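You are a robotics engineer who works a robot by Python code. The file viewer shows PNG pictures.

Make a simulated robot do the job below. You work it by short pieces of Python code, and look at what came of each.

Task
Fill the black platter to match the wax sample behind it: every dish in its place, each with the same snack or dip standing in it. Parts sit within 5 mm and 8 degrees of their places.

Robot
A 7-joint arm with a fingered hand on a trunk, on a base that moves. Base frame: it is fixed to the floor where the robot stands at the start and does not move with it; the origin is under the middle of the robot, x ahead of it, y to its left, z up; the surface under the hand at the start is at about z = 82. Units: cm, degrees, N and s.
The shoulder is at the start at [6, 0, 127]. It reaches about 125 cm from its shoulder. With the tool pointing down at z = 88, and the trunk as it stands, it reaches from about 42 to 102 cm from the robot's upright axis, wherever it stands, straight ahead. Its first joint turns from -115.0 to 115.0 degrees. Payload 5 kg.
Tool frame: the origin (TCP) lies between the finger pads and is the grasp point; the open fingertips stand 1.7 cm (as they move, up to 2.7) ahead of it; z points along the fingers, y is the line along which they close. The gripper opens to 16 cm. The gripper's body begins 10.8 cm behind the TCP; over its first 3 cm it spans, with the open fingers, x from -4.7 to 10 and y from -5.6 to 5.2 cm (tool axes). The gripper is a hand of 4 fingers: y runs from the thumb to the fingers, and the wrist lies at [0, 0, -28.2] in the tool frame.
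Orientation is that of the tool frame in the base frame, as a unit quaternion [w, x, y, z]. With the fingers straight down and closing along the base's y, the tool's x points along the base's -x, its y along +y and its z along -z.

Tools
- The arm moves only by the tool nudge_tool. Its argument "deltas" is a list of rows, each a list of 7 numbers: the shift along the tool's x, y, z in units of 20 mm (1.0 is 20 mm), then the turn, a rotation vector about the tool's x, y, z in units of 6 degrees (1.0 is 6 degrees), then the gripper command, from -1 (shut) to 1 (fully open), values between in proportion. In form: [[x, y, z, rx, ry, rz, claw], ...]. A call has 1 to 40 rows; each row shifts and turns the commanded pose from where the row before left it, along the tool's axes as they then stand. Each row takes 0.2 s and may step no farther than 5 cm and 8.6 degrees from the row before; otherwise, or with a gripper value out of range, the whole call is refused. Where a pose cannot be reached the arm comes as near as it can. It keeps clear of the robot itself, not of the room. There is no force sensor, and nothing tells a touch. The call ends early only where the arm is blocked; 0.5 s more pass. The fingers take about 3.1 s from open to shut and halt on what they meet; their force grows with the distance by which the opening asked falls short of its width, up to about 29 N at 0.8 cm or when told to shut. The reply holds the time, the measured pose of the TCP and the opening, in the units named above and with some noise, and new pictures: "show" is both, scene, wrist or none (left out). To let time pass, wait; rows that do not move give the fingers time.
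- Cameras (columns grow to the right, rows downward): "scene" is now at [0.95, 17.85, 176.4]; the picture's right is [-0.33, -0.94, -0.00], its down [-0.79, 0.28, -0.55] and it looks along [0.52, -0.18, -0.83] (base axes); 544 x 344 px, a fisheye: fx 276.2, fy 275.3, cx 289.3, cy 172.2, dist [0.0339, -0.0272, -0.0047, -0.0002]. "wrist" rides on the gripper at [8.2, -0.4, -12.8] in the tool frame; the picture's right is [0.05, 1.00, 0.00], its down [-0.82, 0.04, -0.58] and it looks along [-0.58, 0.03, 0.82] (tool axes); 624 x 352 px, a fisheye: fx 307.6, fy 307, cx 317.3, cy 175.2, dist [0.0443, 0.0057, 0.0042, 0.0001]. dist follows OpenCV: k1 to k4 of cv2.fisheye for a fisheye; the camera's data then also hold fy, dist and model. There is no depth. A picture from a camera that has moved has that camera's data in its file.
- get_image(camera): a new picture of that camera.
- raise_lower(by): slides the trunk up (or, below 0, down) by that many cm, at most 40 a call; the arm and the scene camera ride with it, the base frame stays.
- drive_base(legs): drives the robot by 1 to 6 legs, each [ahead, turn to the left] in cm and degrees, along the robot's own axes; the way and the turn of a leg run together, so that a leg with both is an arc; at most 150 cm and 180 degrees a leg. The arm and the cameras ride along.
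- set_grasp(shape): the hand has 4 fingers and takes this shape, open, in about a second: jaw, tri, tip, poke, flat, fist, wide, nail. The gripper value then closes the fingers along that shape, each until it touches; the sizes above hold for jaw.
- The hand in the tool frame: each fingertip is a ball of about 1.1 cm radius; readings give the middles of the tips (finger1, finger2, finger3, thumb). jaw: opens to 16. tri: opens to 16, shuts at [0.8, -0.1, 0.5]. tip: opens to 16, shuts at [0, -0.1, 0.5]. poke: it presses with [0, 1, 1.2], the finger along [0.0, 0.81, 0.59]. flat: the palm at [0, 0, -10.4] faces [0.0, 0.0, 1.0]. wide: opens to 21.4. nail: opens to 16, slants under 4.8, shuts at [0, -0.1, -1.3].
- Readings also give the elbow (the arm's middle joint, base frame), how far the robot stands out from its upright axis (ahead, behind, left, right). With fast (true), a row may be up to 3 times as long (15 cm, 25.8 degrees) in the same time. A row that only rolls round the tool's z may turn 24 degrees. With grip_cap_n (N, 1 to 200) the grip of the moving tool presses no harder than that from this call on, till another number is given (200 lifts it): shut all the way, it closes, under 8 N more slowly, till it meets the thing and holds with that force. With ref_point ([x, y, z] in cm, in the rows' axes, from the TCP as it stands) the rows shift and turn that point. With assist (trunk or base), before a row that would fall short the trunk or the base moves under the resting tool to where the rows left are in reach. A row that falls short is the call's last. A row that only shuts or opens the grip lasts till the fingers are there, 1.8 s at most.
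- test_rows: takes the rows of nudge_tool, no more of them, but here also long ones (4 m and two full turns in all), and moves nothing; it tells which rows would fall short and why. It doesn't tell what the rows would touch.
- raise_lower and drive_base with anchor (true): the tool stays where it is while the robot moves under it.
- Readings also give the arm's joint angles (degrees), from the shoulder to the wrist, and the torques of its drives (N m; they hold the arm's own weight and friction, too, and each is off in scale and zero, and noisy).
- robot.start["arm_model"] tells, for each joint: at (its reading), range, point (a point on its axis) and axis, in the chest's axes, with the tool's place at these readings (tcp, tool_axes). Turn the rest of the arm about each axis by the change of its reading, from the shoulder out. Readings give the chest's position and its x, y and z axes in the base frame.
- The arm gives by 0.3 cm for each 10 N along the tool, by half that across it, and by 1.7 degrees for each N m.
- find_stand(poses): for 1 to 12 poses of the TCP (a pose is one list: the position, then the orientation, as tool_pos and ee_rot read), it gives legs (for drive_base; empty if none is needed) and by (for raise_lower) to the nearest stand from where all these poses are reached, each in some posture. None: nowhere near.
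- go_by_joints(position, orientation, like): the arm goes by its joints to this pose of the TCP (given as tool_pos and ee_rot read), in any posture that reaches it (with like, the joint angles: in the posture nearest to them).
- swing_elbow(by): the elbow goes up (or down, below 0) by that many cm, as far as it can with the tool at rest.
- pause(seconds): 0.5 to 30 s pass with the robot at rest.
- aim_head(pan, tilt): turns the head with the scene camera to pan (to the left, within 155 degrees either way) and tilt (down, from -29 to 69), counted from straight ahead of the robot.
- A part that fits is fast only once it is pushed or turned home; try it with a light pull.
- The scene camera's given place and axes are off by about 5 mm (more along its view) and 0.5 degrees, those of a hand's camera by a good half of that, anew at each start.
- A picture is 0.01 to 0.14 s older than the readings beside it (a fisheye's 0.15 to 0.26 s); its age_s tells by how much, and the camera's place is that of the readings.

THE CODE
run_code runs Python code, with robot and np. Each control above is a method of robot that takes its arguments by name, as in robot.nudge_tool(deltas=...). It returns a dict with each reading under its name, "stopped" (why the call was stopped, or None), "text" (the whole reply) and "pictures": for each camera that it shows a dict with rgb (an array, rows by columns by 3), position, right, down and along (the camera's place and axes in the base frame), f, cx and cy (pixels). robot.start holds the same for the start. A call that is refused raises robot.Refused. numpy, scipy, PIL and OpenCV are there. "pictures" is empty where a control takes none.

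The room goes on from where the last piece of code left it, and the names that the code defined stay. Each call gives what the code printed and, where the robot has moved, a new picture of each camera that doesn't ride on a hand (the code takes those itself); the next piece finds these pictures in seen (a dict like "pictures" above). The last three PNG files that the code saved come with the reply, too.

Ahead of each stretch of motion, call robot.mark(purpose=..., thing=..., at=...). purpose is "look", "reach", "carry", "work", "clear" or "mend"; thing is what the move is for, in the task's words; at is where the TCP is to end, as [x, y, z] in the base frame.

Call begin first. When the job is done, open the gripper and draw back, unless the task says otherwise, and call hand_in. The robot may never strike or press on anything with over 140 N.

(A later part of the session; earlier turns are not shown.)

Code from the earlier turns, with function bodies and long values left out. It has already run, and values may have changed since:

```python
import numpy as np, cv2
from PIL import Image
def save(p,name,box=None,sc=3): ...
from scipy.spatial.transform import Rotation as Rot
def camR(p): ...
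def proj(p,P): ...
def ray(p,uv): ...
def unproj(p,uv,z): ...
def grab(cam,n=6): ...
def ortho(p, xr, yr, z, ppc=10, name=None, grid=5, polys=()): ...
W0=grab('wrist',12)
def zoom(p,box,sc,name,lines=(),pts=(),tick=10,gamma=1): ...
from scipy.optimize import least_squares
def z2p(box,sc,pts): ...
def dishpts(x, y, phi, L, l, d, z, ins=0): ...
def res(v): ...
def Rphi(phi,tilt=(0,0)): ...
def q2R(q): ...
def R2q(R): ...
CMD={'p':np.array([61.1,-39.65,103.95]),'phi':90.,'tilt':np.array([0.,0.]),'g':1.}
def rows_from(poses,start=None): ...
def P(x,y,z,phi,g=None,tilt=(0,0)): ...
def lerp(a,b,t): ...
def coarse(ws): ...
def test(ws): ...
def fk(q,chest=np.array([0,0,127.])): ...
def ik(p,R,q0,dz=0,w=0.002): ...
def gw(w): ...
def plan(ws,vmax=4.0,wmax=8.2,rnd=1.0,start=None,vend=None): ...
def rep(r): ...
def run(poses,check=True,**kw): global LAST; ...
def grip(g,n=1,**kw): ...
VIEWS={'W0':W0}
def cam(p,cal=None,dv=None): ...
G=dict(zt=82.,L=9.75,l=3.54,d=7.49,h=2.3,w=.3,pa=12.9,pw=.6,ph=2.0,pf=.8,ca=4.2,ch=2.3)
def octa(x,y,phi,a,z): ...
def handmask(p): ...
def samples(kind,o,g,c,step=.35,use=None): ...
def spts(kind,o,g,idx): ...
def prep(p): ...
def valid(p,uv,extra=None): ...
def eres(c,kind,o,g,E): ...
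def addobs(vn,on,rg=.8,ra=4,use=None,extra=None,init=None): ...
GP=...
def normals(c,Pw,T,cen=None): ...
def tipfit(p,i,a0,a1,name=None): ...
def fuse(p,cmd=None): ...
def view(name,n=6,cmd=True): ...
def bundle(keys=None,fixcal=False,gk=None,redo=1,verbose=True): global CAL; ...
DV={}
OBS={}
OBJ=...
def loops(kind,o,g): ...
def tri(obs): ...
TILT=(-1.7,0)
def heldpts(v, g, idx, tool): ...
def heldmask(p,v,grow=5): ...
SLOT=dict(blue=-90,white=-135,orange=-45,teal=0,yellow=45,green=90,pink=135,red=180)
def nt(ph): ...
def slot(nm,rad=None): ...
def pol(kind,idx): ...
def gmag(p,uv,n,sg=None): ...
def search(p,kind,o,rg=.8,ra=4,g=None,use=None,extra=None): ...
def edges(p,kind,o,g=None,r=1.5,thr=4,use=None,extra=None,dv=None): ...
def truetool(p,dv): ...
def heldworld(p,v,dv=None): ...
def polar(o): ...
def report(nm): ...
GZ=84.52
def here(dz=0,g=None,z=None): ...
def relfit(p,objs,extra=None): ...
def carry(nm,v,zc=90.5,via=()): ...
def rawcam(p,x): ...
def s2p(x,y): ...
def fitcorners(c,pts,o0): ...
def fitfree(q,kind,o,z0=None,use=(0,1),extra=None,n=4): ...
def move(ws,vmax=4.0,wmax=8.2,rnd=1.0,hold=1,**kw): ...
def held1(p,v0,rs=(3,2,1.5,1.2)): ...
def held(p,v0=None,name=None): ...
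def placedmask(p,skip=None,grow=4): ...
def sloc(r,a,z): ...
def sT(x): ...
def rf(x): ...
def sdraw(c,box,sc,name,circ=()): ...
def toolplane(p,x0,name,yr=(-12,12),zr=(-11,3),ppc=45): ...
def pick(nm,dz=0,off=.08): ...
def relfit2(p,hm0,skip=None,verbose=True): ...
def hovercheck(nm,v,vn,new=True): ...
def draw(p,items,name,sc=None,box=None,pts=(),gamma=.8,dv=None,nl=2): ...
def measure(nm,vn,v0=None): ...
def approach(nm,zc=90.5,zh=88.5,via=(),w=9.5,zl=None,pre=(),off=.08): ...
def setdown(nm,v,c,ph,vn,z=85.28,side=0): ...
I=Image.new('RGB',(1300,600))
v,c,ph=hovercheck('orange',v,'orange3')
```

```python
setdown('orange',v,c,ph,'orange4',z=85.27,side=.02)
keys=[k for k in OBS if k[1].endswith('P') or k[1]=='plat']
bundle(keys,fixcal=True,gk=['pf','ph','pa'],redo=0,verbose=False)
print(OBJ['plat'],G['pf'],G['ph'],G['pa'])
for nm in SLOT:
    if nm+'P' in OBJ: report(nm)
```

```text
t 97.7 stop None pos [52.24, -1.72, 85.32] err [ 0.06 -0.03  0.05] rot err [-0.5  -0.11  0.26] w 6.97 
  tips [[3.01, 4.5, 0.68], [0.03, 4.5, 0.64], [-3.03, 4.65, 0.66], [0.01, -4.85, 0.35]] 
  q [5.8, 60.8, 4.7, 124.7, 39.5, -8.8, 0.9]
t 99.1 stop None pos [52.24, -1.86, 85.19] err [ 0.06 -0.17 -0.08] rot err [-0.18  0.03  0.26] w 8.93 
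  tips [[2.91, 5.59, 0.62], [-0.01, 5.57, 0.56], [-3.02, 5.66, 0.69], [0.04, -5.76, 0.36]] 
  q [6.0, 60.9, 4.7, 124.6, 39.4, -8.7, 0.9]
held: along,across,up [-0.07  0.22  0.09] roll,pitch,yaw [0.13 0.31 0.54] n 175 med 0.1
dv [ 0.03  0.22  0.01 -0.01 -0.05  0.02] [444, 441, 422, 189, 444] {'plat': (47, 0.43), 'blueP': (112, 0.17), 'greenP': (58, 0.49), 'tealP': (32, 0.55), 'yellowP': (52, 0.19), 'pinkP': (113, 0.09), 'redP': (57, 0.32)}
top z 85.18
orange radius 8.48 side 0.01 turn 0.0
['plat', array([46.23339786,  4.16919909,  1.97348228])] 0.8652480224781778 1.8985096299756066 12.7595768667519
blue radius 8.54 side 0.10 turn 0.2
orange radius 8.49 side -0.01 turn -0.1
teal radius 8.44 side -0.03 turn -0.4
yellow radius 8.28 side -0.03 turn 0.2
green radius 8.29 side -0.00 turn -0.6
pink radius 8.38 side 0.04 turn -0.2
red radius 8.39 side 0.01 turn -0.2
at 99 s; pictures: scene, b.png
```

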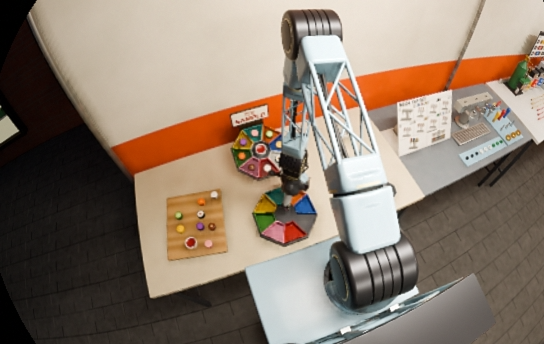

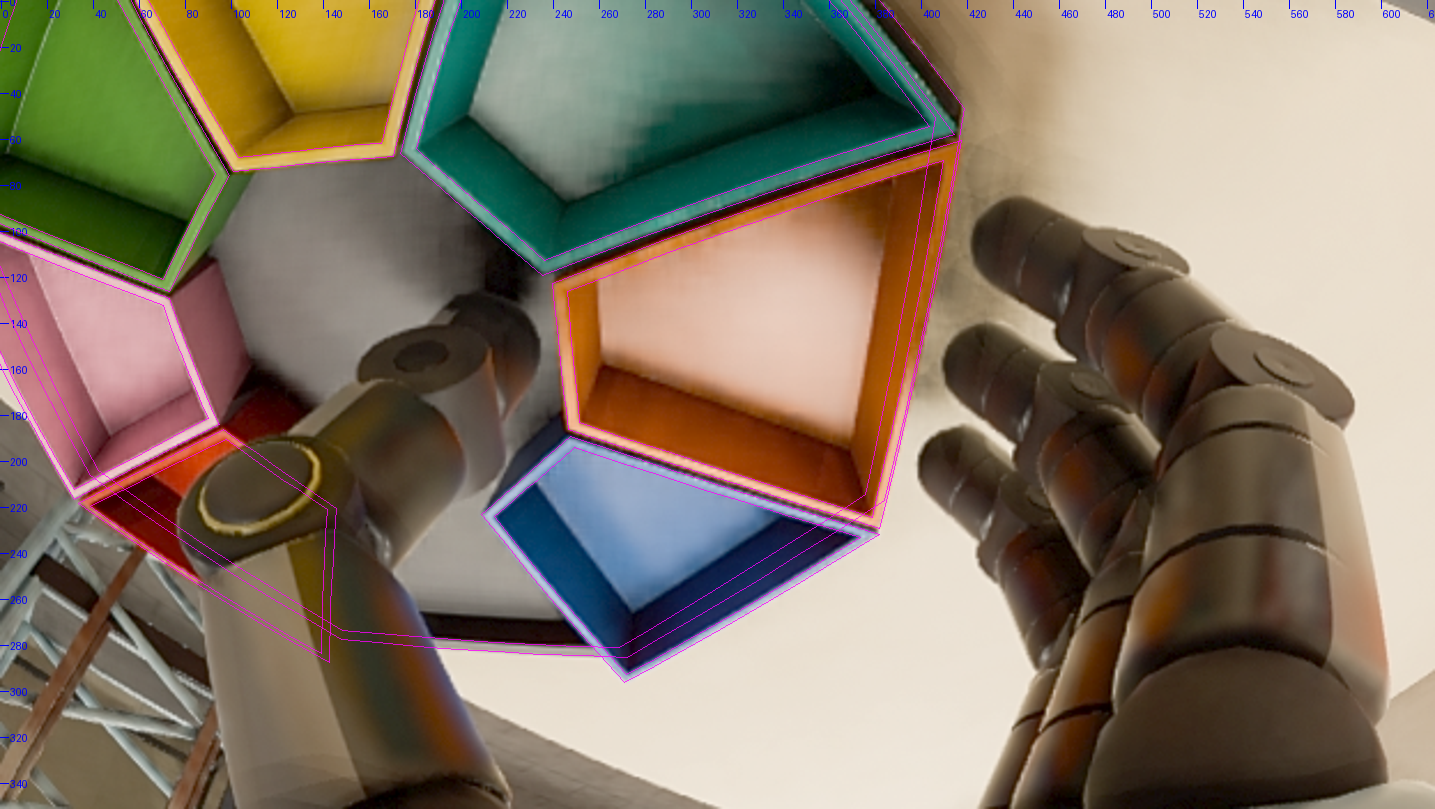

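```python
print(search(VIEWS['orange0'],'dish',OBJ['white'][1],.5,3),OBJ['white'][1])
o=OBJ['white'][1]; n,t=nt(o[2]); gp=o[:2]+.08*n
robot.mark(purpose='reach',thing='white dish',at=[*gp,GZ])
r=move([here(z=90),P(57,-16,91,0,gw(9.5),TILT),P(*gp,90.5,o[2],gw(9.5),TILT),P(*gp,GZ-.03,o[2],gw(9.5),TILT)],rnd=1.4)
p=view('white1',4); v=held(p,name='a.png')
```

```text
[ 79.62918862 -38.07243358  71.5800398 ] [ 79.37918862 -37.78243358  71.8800398 ]
t 103.6 stop None pos [79.54, -37.86, 84.46] err [ 0.14 -0.15 -0.03] rot err [-0.18  0.07 -0.07] w 9.28 
  tips [[3.03, 5.8, 0.63], [0.03, 5.68, 0.57], [-2.93, 5.84, 0.62], [0.02, -6.01, 0.33]] 
  q [34.8, 79.1, 13.8, 61.4, -18.2, 41.7, -90.2]
held: along,across,up [0.04 0.14 0.06] roll,pitch,yaw [-0.15 -0.02 -0.2 ] n 183 med 0.17
at 104 s; pictures: scene, a.png
```

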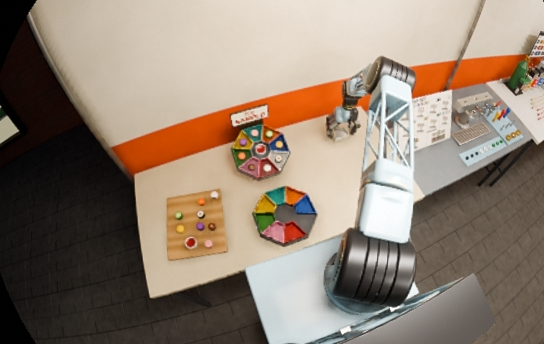

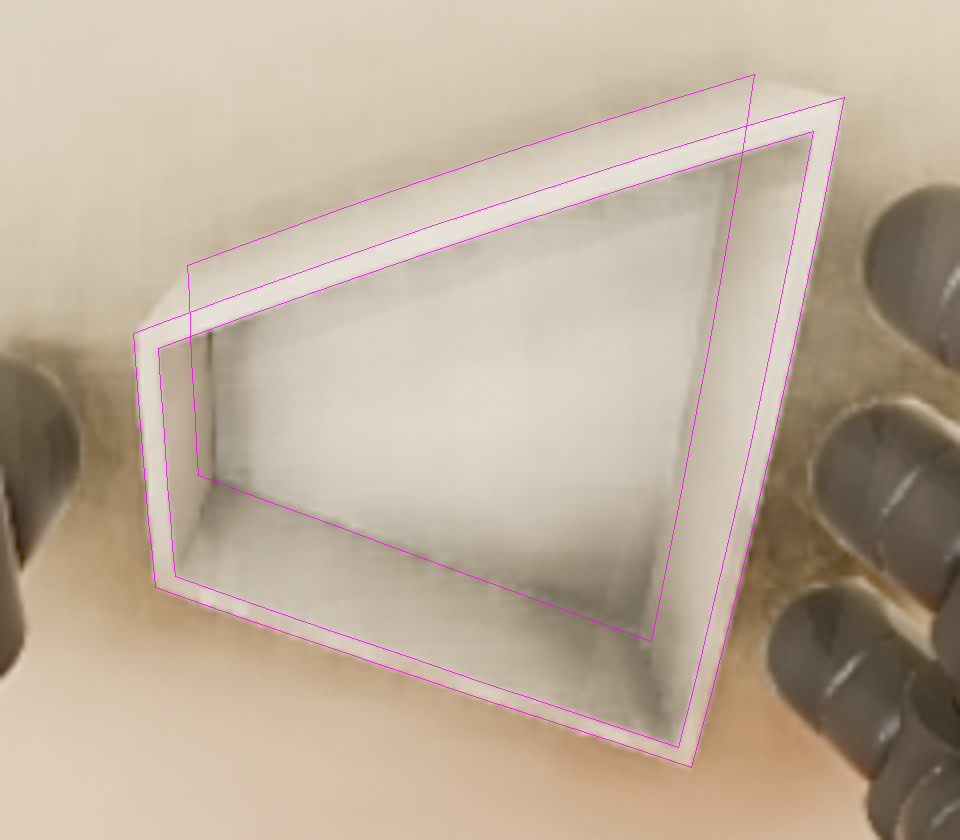

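```python
r=grip(-1,1,grip_cap_n=12); assert 6.6<r['gripper_width']<7.5
p=view('white2',3); v=held(p)
r=carry('white',v,91); v,c,ph=hovercheck('white',v,'white3')
```

```text
t 105.1 stop None pos [79.53, -37.86, 84.47] err [ 0.13 -0.15 -0.02] rot err [-0.18  0.07 -0.07] w 7.06 
  tips [[3.04, 4.59, 0.65], [0.07, 4.52, 0.58], [-3.02, 4.64, 0.57], [0.08, -4.83, 0.37]] 
  q [34.8, 79.1, 13.8, 61.4, -18.2, 41.7, -90.2]
held: along,across,up [-0.12  0.15  0.08] roll,pitch,yaw [-0.09 -0.31  0.09] n 171 med 0.19
t 111.5 stop None pos [40.55, -2.0, 87.9] err [ 0.22 -0.07  0.  ] rot err [-0.1   0.11  0.41] w 6.99 
  tips [[2.92, 4.49, 0.65], [-0.01, 4.46, 0.65], [-2.98, 4.54, 0.65], [0.08, -4.83, 0.37]] 
  q [32.3, 65.5, 27.9, 138.9, 54.8, -33.7, 63.4]
held: along,across,up [-0.01  0.17  0.12] roll,pitch,yaw [-0.35  0.74 -0.15] n 149 med 0.27
dv [-0.02  0.03 -0.1   0.09  0.17 -0.1 ] [487, 490, 481, 485, 220] {'blueP': (83, 0.18), 'greenP': (43, 0.1), 'tealP': (103, 0.14), 'yellowP': (150, 0.15), 'pinkP': (54, 0.25), 'redP': (38, 0.4), 'orangeP': (44, 0.18)}
off: out 0.03 side 0.08 turn 0.24 top z 88.18 (cmd 87.90)
at 112 s; pictures: scene, b.png
```

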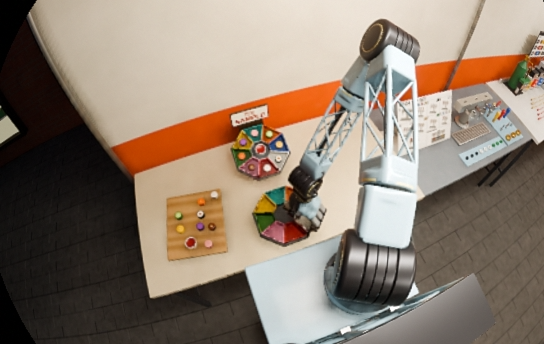

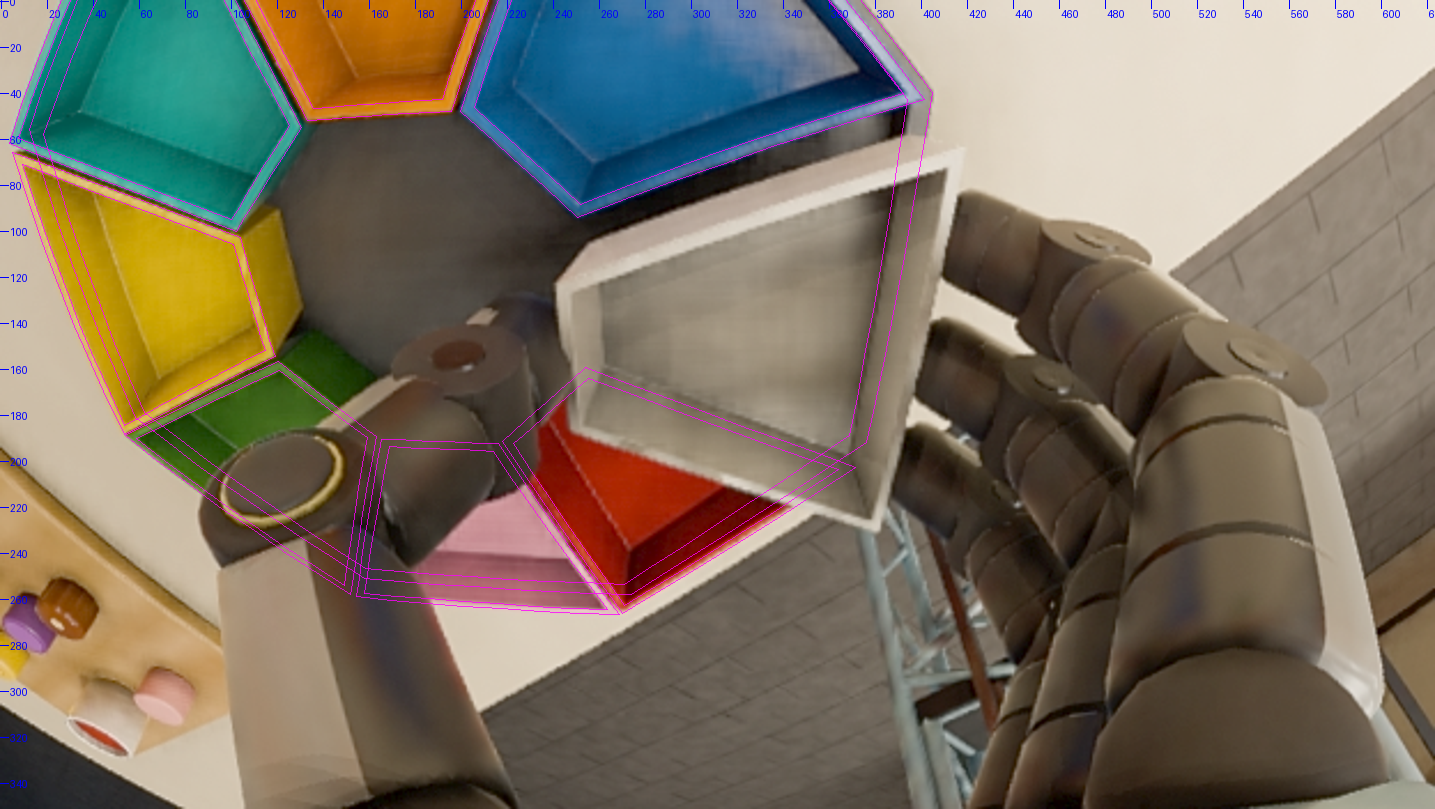

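```python
setdown('white',v,c,ph,'white4',z=85.25,side=.06)
for vn in('W4','teal0'):
    q=VIEWS[vn]; o=search(q,'ctr',OBJ['ctr'][1],.6,4); print(vn,o)
    OBS[vn,'ctr']=dict(edges(q,'ctr',o,r=2),use=None,extra=None)
bundle([('W4','ctr'),('teal0','ctr'),('W4','plat')],fixcal=True,gk=['ca','ch'],redo=2)
draw(VIEWS['teal0'],[OBJ['ctr']],'a.png',dv=DV['teal0'],nl=3)
```

```text
t 112.9 stop None pos [40.47, -1.95, 85.43] err [ 0.14 -0.05  0.18] rot err [-0.42  0.23  0.08] w 6.98 
  tips [[2.92, 4.49, 0.65], [-0.01, 4.46, 0.65], [-2.98, 4.54, 0.65], [0.08, -4.83, 0.37]] 
  q [32.1, 68.9, 27.0, 136.8, 53.2, -34.8, 64.2]
t 114.6 stop None pos [40.43, -2.09, 85.29] err [ 0.1  -0.19  0.04] rot err [-0.25  0.04  0.08] w 9.06 
  tips [[2.93, 5.52, 0.53], [0.0, 5.61, 0.57], [-3.01, 5.62, 0.55], [0.01, -5.76, 0.44]] 
  q [32.6, 69.4, 27.1, 136.8, 52.1, -35.1, 64.6]
held: along,across,up [-0.11  0.11  0.17] roll,pitch,yaw [-0.36  0.44 -0.46] n 172 med 0.24
dv [ 0.02 -0.14 -0.08  0.02 -0.14  0.1 ] [420, 425, 248, 189, 446] {'blueP': (40, 0.18), 'greenP': (40, 0.2), 'tealP': (72, 0.19), 'yellowP': (115, 0.15), 'pinkP': (59, 0.31), 'redP': (107, 0.37), 'orangeP': (51, 0.36)}
top z 85.19
white radius 8.29 side 0.18 turn -0.7
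W4 [ 41.17 -42.77  35.4 ]
teal0 [ 41.13 -43.25  34.6 ]
CAL [-0.07  0.02  0.11 -0.29 -0.01  0.25] sd [0.3 0.3 0.3 0.3 0.3 0.4]
{'ca': (4.29, 0.02), 'ch': (2.48, 0.03)}
{'ctr': [41.05, -43.02, 34.93], 'plat': [46.21, 4.12, 2.03]}
{'W4/ctr': 0.36, 'teal0/ctr': 0.23, 'W4/plat': 0.25} tips [0.]
at 115 s; pictures: scene, b.png, a.png
```

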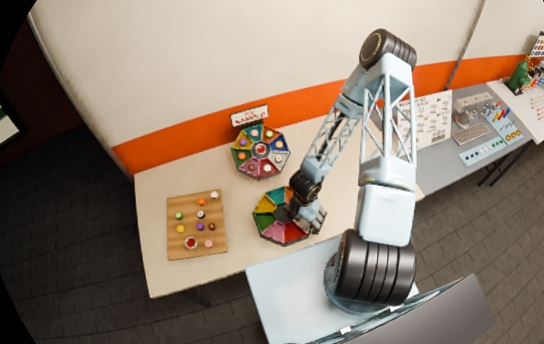

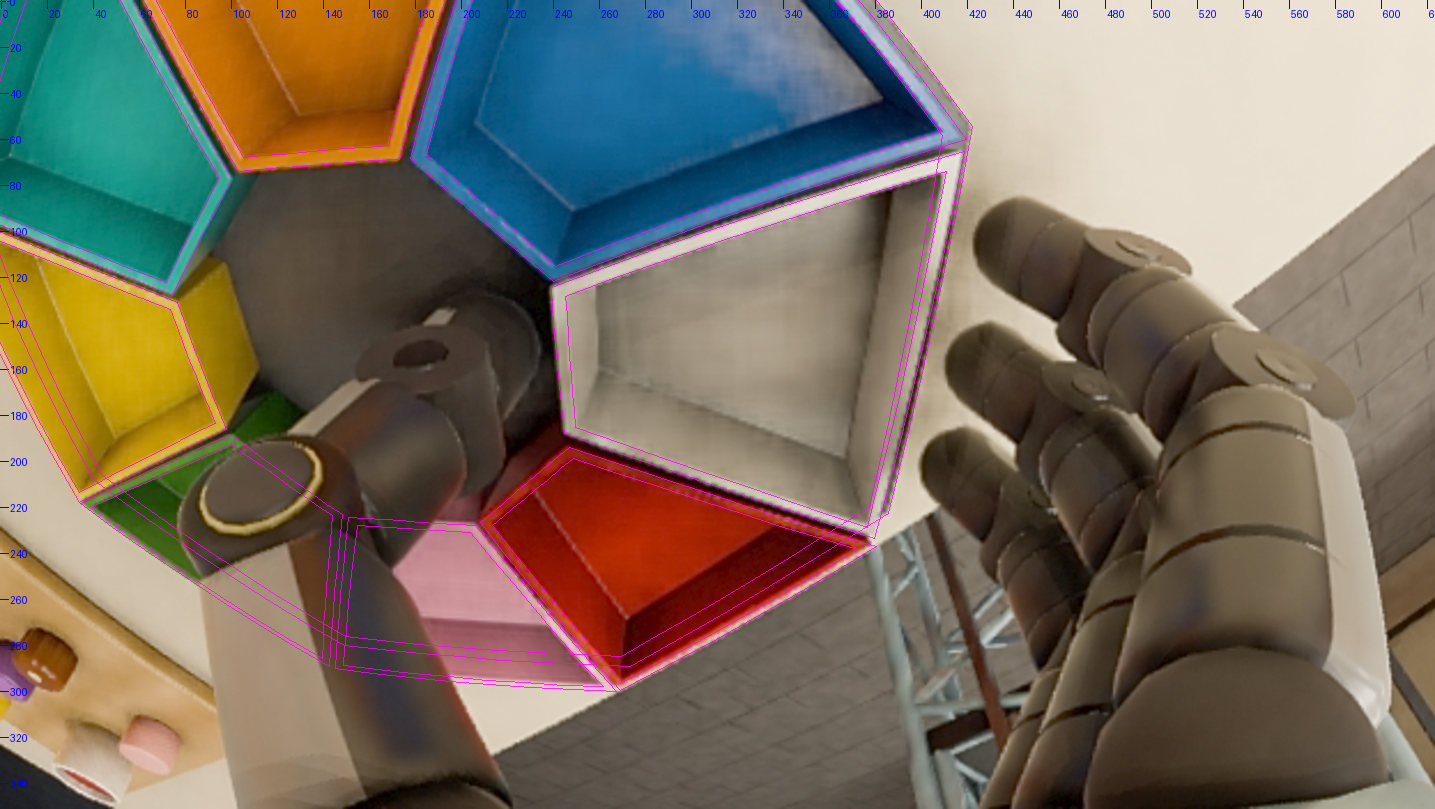

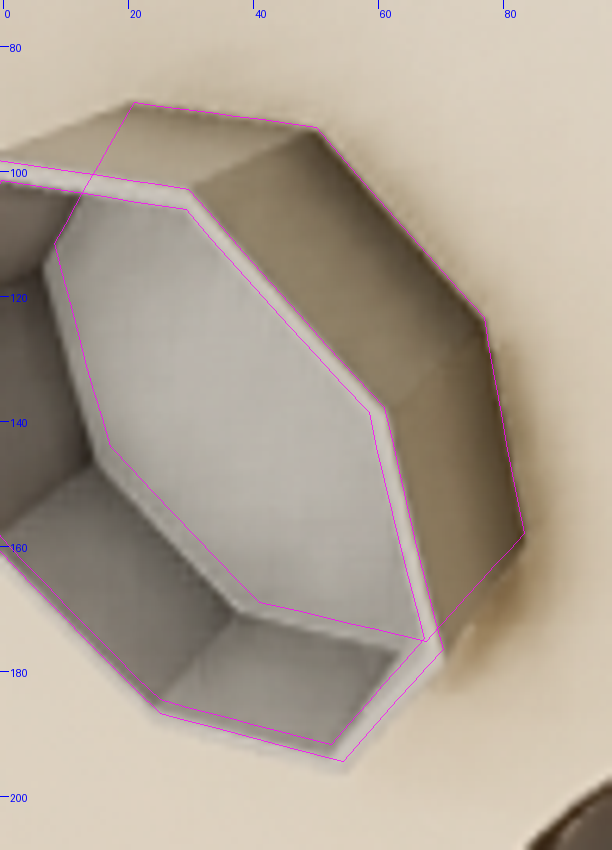

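```python
o=OBJ['ctr'][1].copy(); phg=o[2]-90; n,t=nt(phg); gp=o[:2]+.08*n; CZ=84.68
robot.mark(purpose='reach',thing='centre dish',at=[*gp,CZ])
r=move([here(z=90),P(*gp,90.5,phg,gw(10.6),TILT),P(*gp,CZ,phg,gw(10.6),TILT)],rnd=1.4)
HK='dish'
def heldpts(v,g,idx,tool):
    Pw,T=spts(HK,np.array([0,0,0,-(g['h'] if HK=='dish' else g['ch'])]),g,idx); Rl=Rot.from_rotvec(np.radians(v[3:])).as_matrix()
    Pl=Pw@Rl.T+v[:3]; Tl=T@Rl.T
    B=tool[1]@Rphi(0,TILT).T
    return tool[0]+Pl@B.T,Tl@B.T
def held1(p,v0,rs=(3,2,1.5,1.2)):
    c=cam(p); v=np.array(v0,float); ne=4 if HK=='dish' else 8
    idx=np.array([(li,e,s) for li in(0,1) for e in range(ne) for s in np.linspace(.1,.9,100//ne)])
    for r in rs:
        Pw,T=heldpts(v,G,idx,p['tool']); uv,n=normals(c,Pw,T,Pw.mean(0))
        s=np.arange(-r,r+.01,.1); m=gmag(p,uv[None]+s[:,None,None]*n[None],n,pol('dish',idx)); j=m.argmax(0); ok=(j>0)&(j<len(s)-1)&(m.max(0)>2.)
        e=uv+s[j][:,None]*n
        f=least_squares(lambda w:np.r_[((proj(c,heldpts(w,G,idx,p['tool'])[0])-e)*n).sum(1)[ok],w[3:5]*.3],v,loss='cauchy',f_scale=.5,max_nfev=12); v=f.x
    return v,int((abs(f.fun)<.7).sum()),np.median(abs(f.fun))
def helddraw(p,v,name):
    zoom(p,(170,40,490,270),3.5,name,[proj(cam(p),heldpts(v,G,np.array([(li,e,s) for s in np.linspace(0,1,8)]),p['tool'])[0]) for li in(0,1) for e in range(8)],gamma=.7,tick=0)
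def heldmask(p,v,grow=5):
    idx=np.array([(li,e,s) for li in(0,2) for e in range(4 if HK=='dish' else 8) for s in np.linspace(0,1,6)])
    uv=proj(cam(p),heldpts(v,G,idx,p['tool'])[0]); m=np.zeros(p['rgb'].shape[:2],np.uint8); cv2.fillConvexPoly(m,cv2.convexHull(uv.astype(np.int32)),1)
    return cv2.dilate(m,np.ones((2*grow+1,2*grow+1),np.uint8))
HK='ctr'; p=view('ctr1',4); v=held(p,[-.08,0,-.25,0,0,0]); helddraw(p,v,'a.png')
t,R=p['tool']; print((t+p['tips']@R.T).round(2))
```

```text
t 118.1 stop None pos [41.27, -43.12, 84.67] err [ 0.17 -0.03 -0.01] rot err [-0.19 -0.12  0.13] w 10.15 
  tips [[3.0, 6.32, 0.62], [0.0, 6.34, 0.58], [-3.08, 6.36, 0.58], [0.01, -6.59, 0.42]] 
  q [50.1, 62.5, -0.6, 112.3, 6.6, 3.4, -2.0]
held: along,across,up [-0.2   0.01 -0.18] roll,pitch,yaw [-1.04  2.79 -1.21] n 125 med 0.25
[[ 47.28 -46.56  84.19]
 [ 44.84 -48.3   84.23]
 [ 42.33 -50.09  84.23]
 [ 37.41 -37.72  83.97]]
at 118 s; pictures: scene, a.png
```

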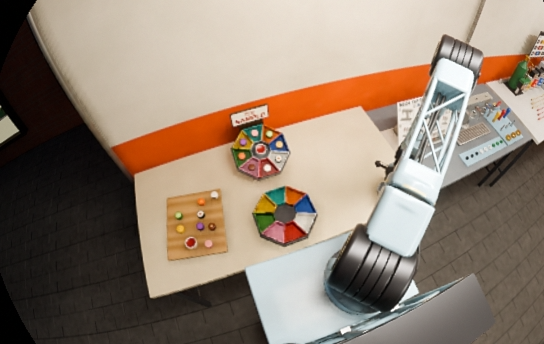

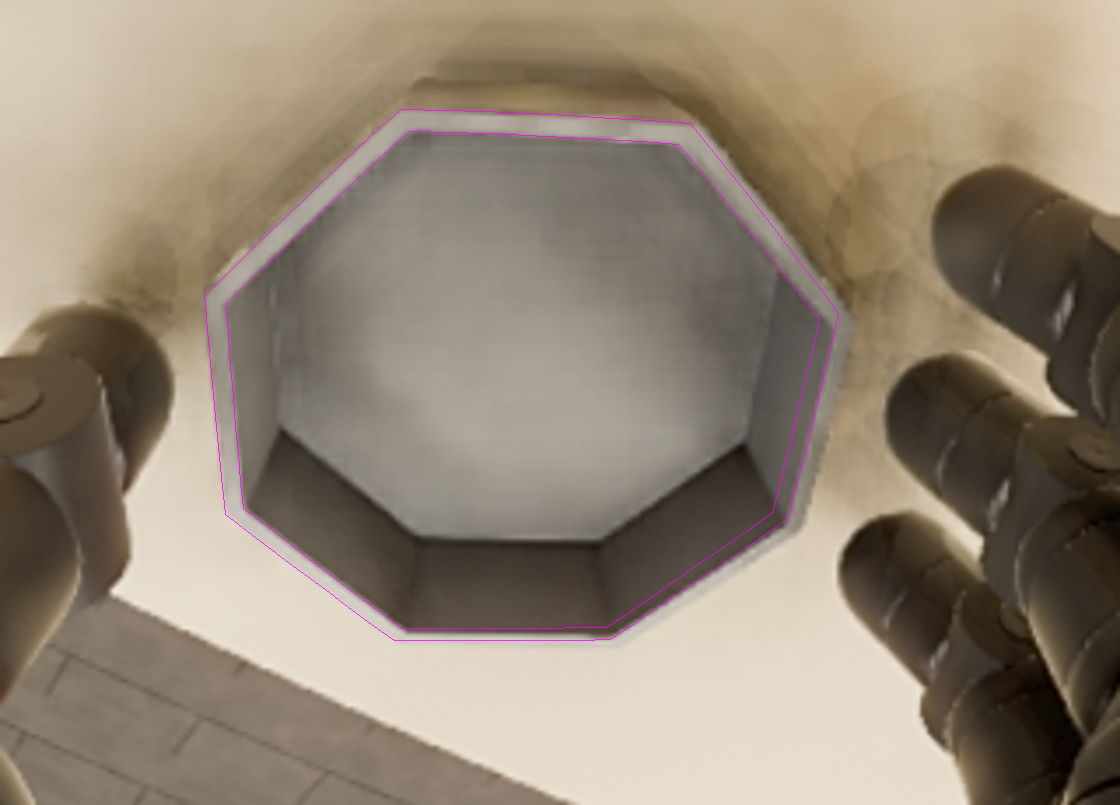

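```python
res=[]
for ca in(4.3,4.35,4.4,4.45):
    G['ca']=ca; G['ch']=2.44; v=held(p,[-.1,0,-.25,0,0,0]); res.append(v)
G['ca']=4.4; v=held(p,[-.1,0,-.25,0,0,0]); helddraw(p,v,'a.png')
```

```text
held: along,across,up [-0.2  -0.01 -0.2 ] roll,pitch,yaw [-0.99  2.82 -1.19] n 128 med 0.24
held: along,across,up [-0.14  0.02 -0.  ] roll,pitch,yaw [-0.04  0.34 -0.81] n 170 med 0.18
held: along,across,up [-0.13 -0.07 -0.15] roll,pitch,yaw [-0.02  0.37 -0.82] n 169 med 0.2
held: along,across,up [-0.11 -0.17 -0.3 ] roll,pitch,yaw [-0.02  0.4  -0.8 ] n 170 med 0.2
held: along,across,up [-0.13 -0.07 -0.15] roll,pitch,yaw [-0.02  0.37 -0.82] n 169 med 0.2
at 118 s; pictures: a.png
```

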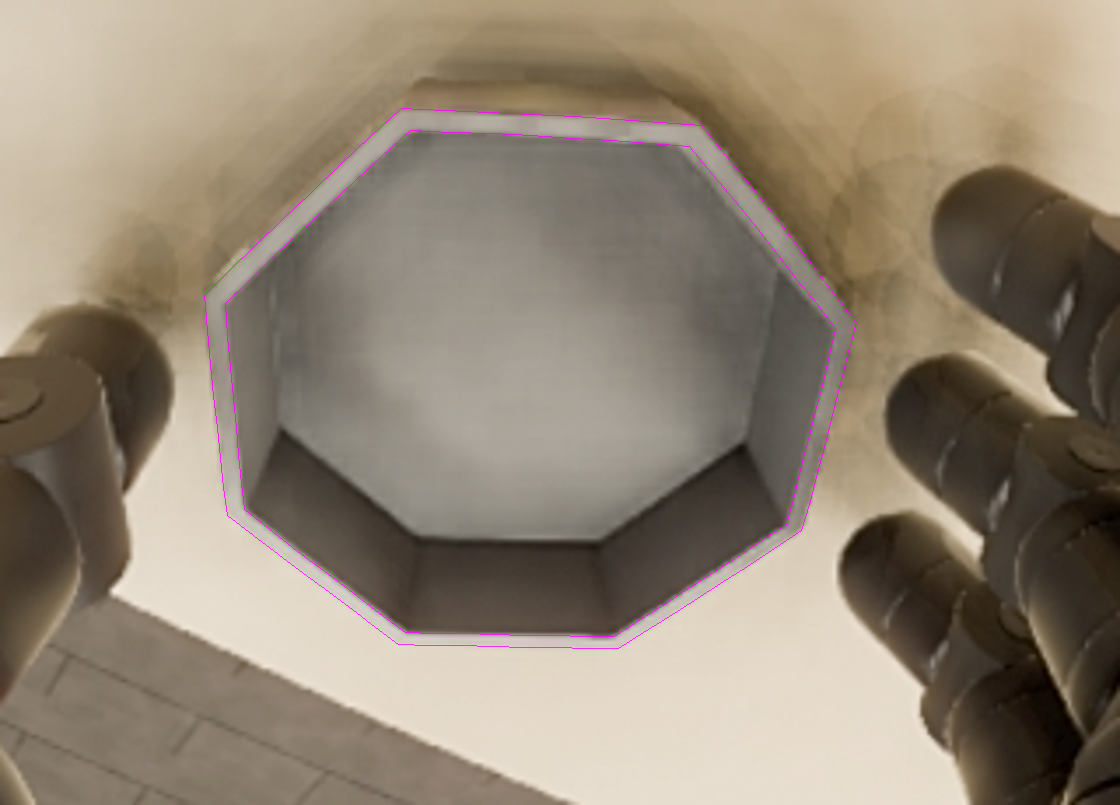

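```python
G['ca']=4.41; GP['ca']=(4.41,.05)
r=grip(-1,1,grip_cap_n=12); p=view('ctr2',3); v=held(p,v); helddraw(p,v,'a.png')
assert 7.6<r['gripper_width']<9 and abs(v[3])<3 and abs(v[4])<3
pl=OBJ['plat'][1]; HC=pl[:2]+[.05,-.04]; php=pl[2]; n,t=nt(php); tg=HC-v[0]*n-v[1]*t
robot.mark(purpose='carry',thing='centre dish',at=[*tg,87])
r=move([here(z=89.5),P(*tg,91,php-v[5],-1,TILT),P(*tg,88.4,php-v[5],-1,TILT)],rnd=1.4,vmax=3.5)
p=view('ctr3',4,cmd=False); v=held(p,v); hm0=heldmask(p,v); dv,Es=relfit2(p,hm0); c,ph=heldworld(p,v,dv); print(c,ph,HC,php)
draw(p,[OBJ['plat']]+[OBJ[k] for k in OBJ if k.endswith('P')],'b.png',box=(0,0,624,352),gamma=.6,dv=dv,sc=2.3)
```

```text
t 119.8 stop None pos [41.26, -43.09, 84.69] err [ 0.16 -0.    0.01] rot err [-0.18 -0.12  0.1 ] w 8.03 
  tips [[3.01, 4.21, 0.57], [-0.06, 5.25, 0.6], [-3.03, 4.22, 0.63], [0.05, -5.9, 0.41]] 
  q [50.1, 62.5, -0.6, 112.3, 6.6, 3.3, -2.0]
held: along,across,up [-0.21 -0.09 -0.15] roll,pitch,yaw [-0.16  0.34 -1.01] n 165 med 0.23
t 123.9 stop None pos [46.37, 4.11, 88.36] err [-0.09 -0.06 -0.04] rot err [-0.05  0.08  0.04] w 7.61 
  tips [[2.98, 4.13, 0.57], [-0.03, 5.0, 0.6], [-2.96, 4.08, 0.56], [-0.02, -5.69, 0.37]] 
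  q [-2.8, 57.0, 3.0, 133.8, 11.4, -12.6, -9.9]
held: along,across,up [-0.31 -0.06 -0.13] roll,pitch,yaw [ 0.27 -1.18  0.43] n 143 med 0.29
dv [-0.02 -0.01 -0.08  0.06 -0.03 -0.02] [440, 442, 238, 405, 440] {'blueP': (77, 0.22), 'greenP': (45, 0.3), 'tealP': (31, 0.13), 'yellowP': (71, 0.22), 'pinkP': (87, 0.23), 'redP': (77, 0.22), 'orangeP': (34, 0.12), 'whiteP': (44, 0.23)}
[46.0609204   4.03807751 88.15755607] 3.6053920353357367 [46.25700813  4.0755357 ] 2.0305471517370752
at 124 s; pictures: scene, a.png, b.png
```

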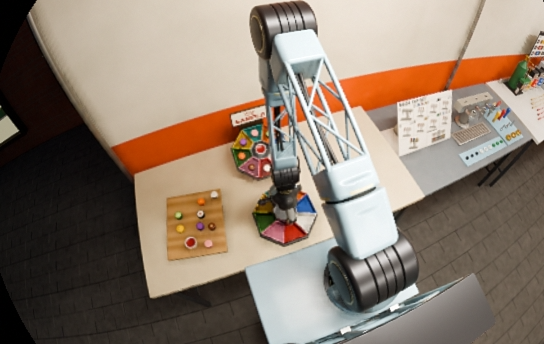

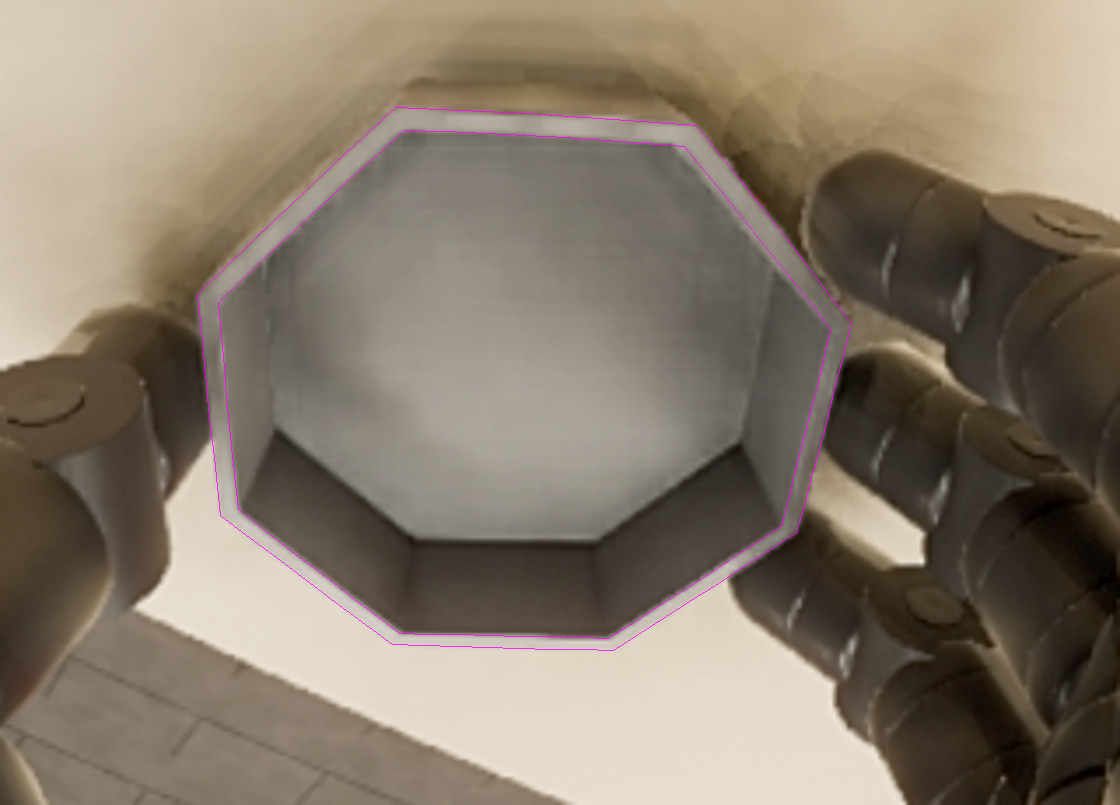

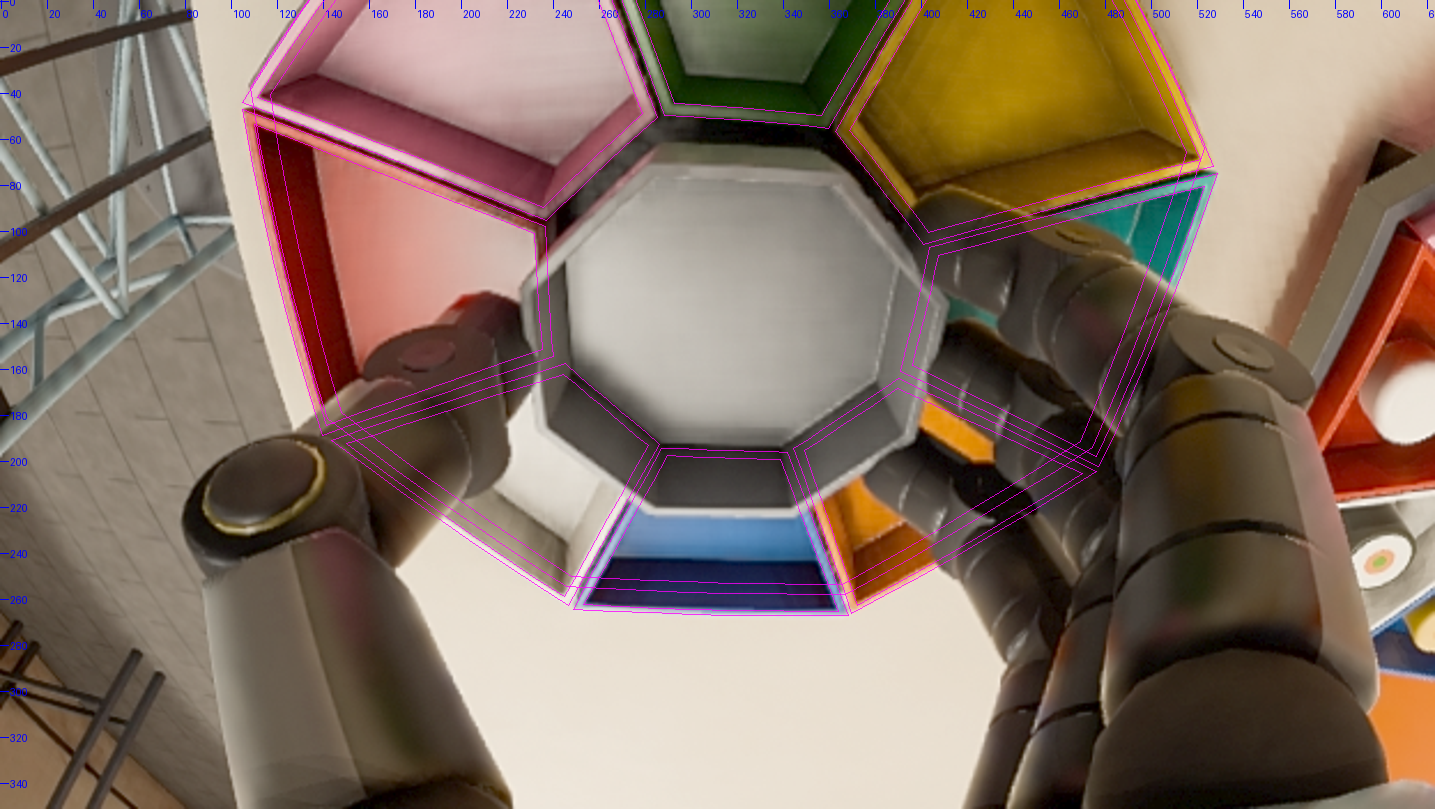

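```python
p=view('ctr3',10,cmd=False)
for v0 in ([-.3,-.06,-.15,0,0,0],[-.25,-.06,-.15,0,0,-1]): v=held(p,v0)
helddraw(p,v,'a.png'); c,ph=heldworld(p,v,dv); print(c,ph)
```

```text
held: along,across,up [-0.21 -0.07 -0.15] roll,pitch,yaw [ 0.19  0.94 -0.93] n 151 med 0.18
held: along,across,up [-0.31 -0.07 -0.14] roll,pitch,yaw [ 0.19 -1.18  0.46] n 144 med 0.27
[46.06063729  4.03337675 88.14850814] 3.6377395937746897
at 124 s; pictures: a.png
```

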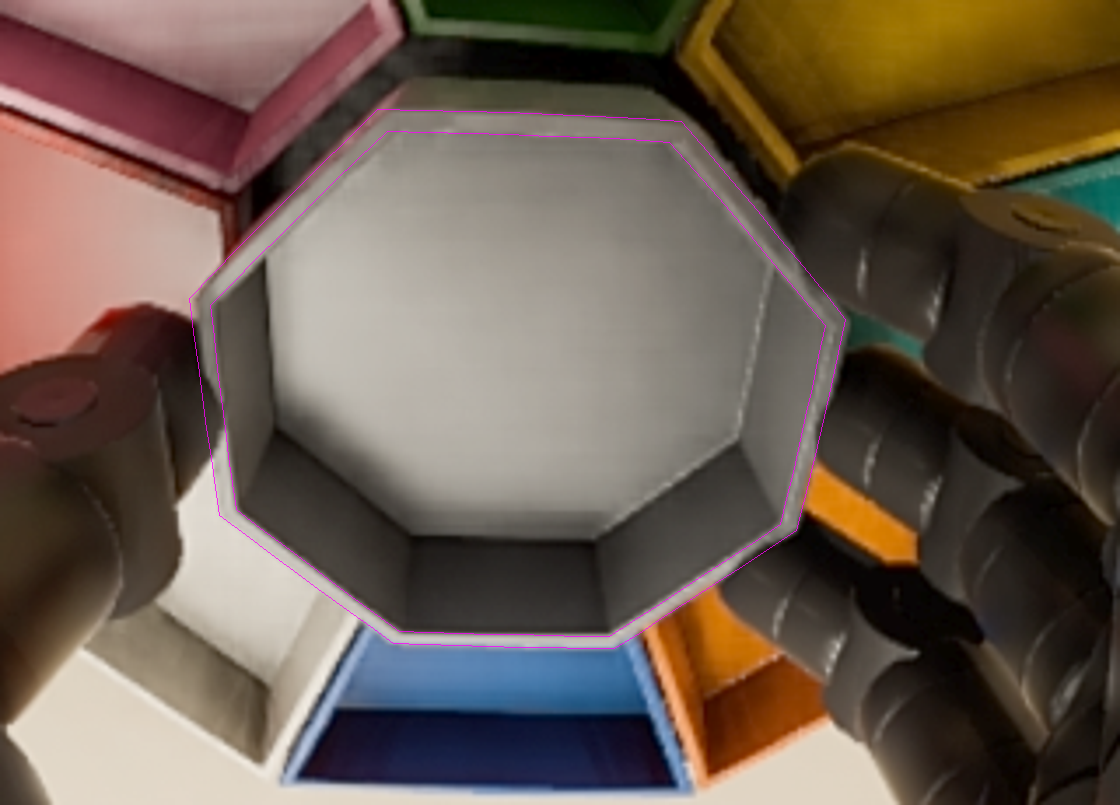

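```python
v=np.array([-.23,-.07,-.15,0,0,-.8]); c,ph=heldworld(p,v,dv); print(c,ph)
tg=CMD['p'][:2]+(HC-c[:2])*.9; ph2=CMD['phi']+(php-ph)*.7
move([P(*tg,88.0,ph2,-1,TILT),P(*tg,86.93,ph2,-1,TILT)],vmax=.6,rnd=.5)
p=view('ctr4',4,cmd=False); v=held(p,v); hm0=heldmask(p,v); dv,Es=relfit2(p,hm0); c,ph=heldworld(p,v,dv); print(c,ph,HC,php)
t,R=truetool(p,dv); print((t+p['tips']@R.T).round(2))
draw(p,[OBJ['plat']]+[OBJ[k] for k in OBJ if k.endswith('P')],'b.png',box=(0,0,624,352),gamma=.6,dv=dv,sc=2.3)
```

```text
[46.13870126  4.03505592 88.13863392] 2.382419894282558
t 125.2 stop None pos [46.6, 4.16, 87.02] err [ 0.03 -0.04  0.09] rot err [-0.04 -0.09  0.36] w 7.6 
  tips [[2.97, 3.95, 0.62], [0.05, 4.92, 0.63], [-2.96, 4.08, 0.56], [-0.02, -5.69, 0.37]] 
  q [-2.9, 58.8, 3.0, 132.9, 11.4, -13.7, -9.8]
held: along,across,up [-0.31 -0.06 -0.13] roll,pitch,yaw [-0.11 -0.71  0.24] n 145 med 0.29
dv [ 0.05 -0.1  -0.1   0.   -0.   -0.05] [475, 477, 475, 465, 477] {'blueP': (101, 0.19), 'greenP': (36, 0.28), 'tealP': (28, 0.12), 'yellowP': (67, 0.23), 'pinkP': (87, 0.16), 'redP': (78, 0.18), 'orangeP': (43, 0.16), 'whiteP': (54, 0.21)}
[46.26378885  4.1077287  86.87553775] 3.4223908023014498 [46.25700813  4.0755357 ] 2.0305471517370752
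[[50.37  7.37 86.5 ]
 [51.5   4.51 86.52]
 [50.83  1.46 86.56]
 [40.91  3.85 86.47]]
at 125 s; pictures: scene, b.png
```

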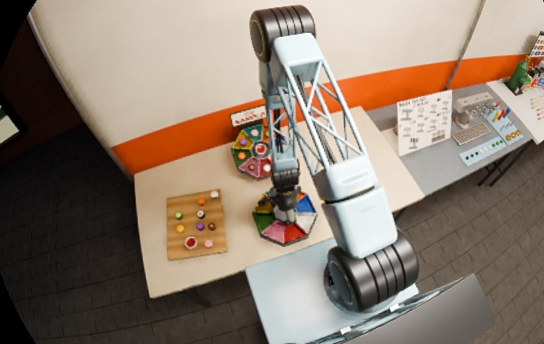

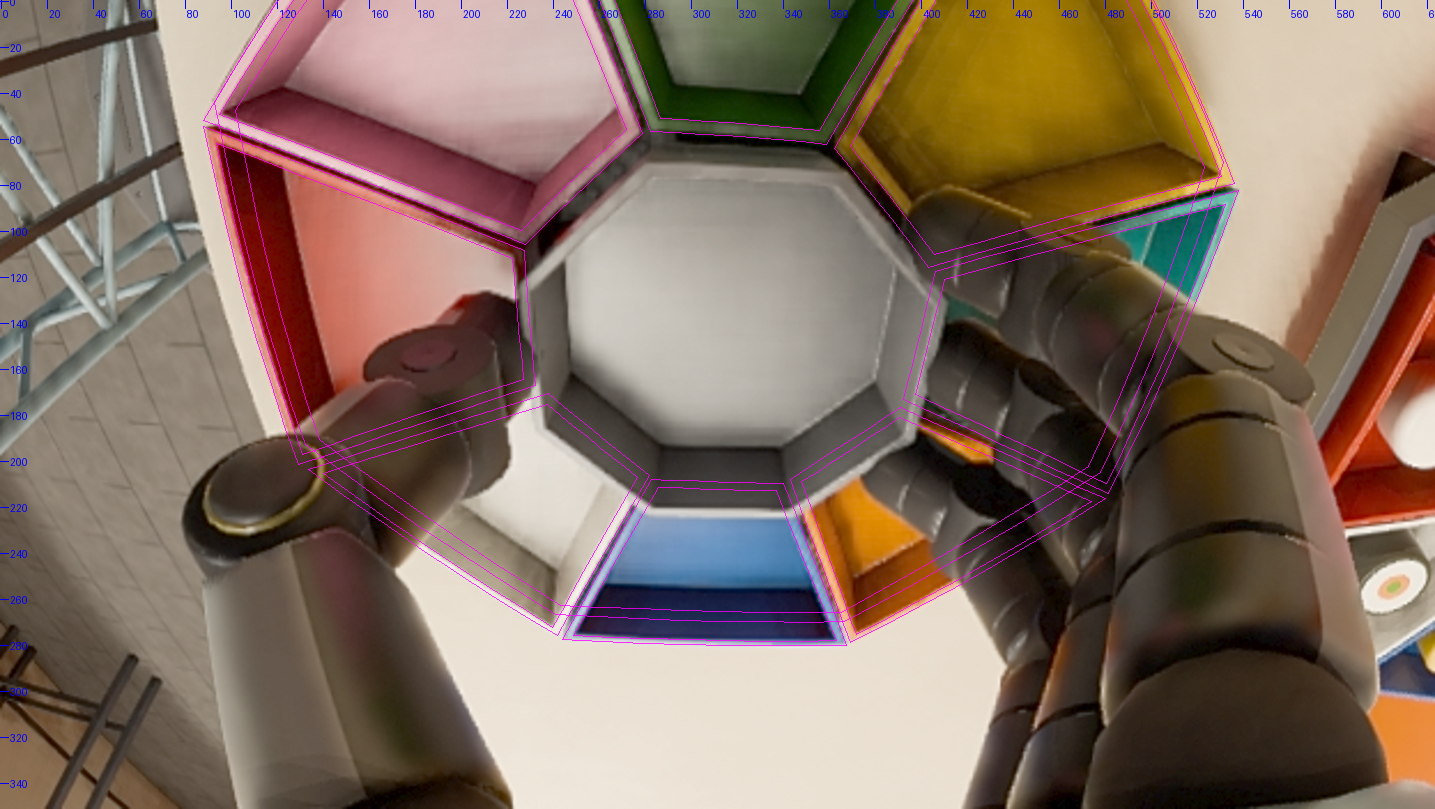

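```python
robot.mark(purpose='clear',thing='centre dish',at=[*CMD['p'][:2],92])
grip(gw(9.8))
p=view('ctr5',6,cmd=False); 
o=search(p,'ctrP',np.r_[HC,php],.4,4); print(o); OBJ['ctrP']=['ctrP',o]
dv,Es=relfit2(p,np.zeros((352,624),np.uint8)); DV['ctr5']=dv
for o in Es: OBS['ctr5',o]=Es[o]
v=held(p,[-.25,-.06,-1.8,0,0,0]); print(heldworld(p,v,dv))
draw(p,[OBJ['plat']]+[OBJ[k] for k in OBJ if k.endswith('P')],'b.png',box=(0,0,624,352),gamma=.6,dv=dv,sc=2.3)
S2=grab('scene',8); save(S2,'s.png',(150,100,340,270),6)
```

```text
t 126.9 stop None pos [46.29, 4.14, 86.92] err [-0.28 -0.06 -0.01] rot err [-0.12 -0.    0.12] w 9.97 
  tips [[3.06, 5.95, 0.58], [0.01, 6.06, 0.57], [-2.97, 6.1, 0.66], [-0.02, -6.31, 0.46]] 
  q [-3.0, 59.0, 3.0, 133.1, 11.5, -14.0, -9.6]
[46.43700813  3.9555357   2.33054715]
dv [-0.02 -0.14 -0.22 -0.22  0.03 -0.17] [183, 180, 216, 169, 155] {'blueP': (47, 0.21), 'greenP': (24, 0.41), 'yellowP': (16, 0.3), 'pinkP': (55, 0.36), 'redP': (32, 0.45), 'orangeP': (11, 0.22), 'whiteP': (59, 0.27), 'ctrP': (51, 0.2)}
held: along,across,up [ 0.02 -0.09 -2.14] roll,pitch,yaw [-4.01  2.05 -1.57] n 80 med 0.23
(array([46.04582132,  4.09497122, 84.90711871]), np.float64(1.3508635618564144))
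at 127 s; pictures: scene, b.png, s.png
```

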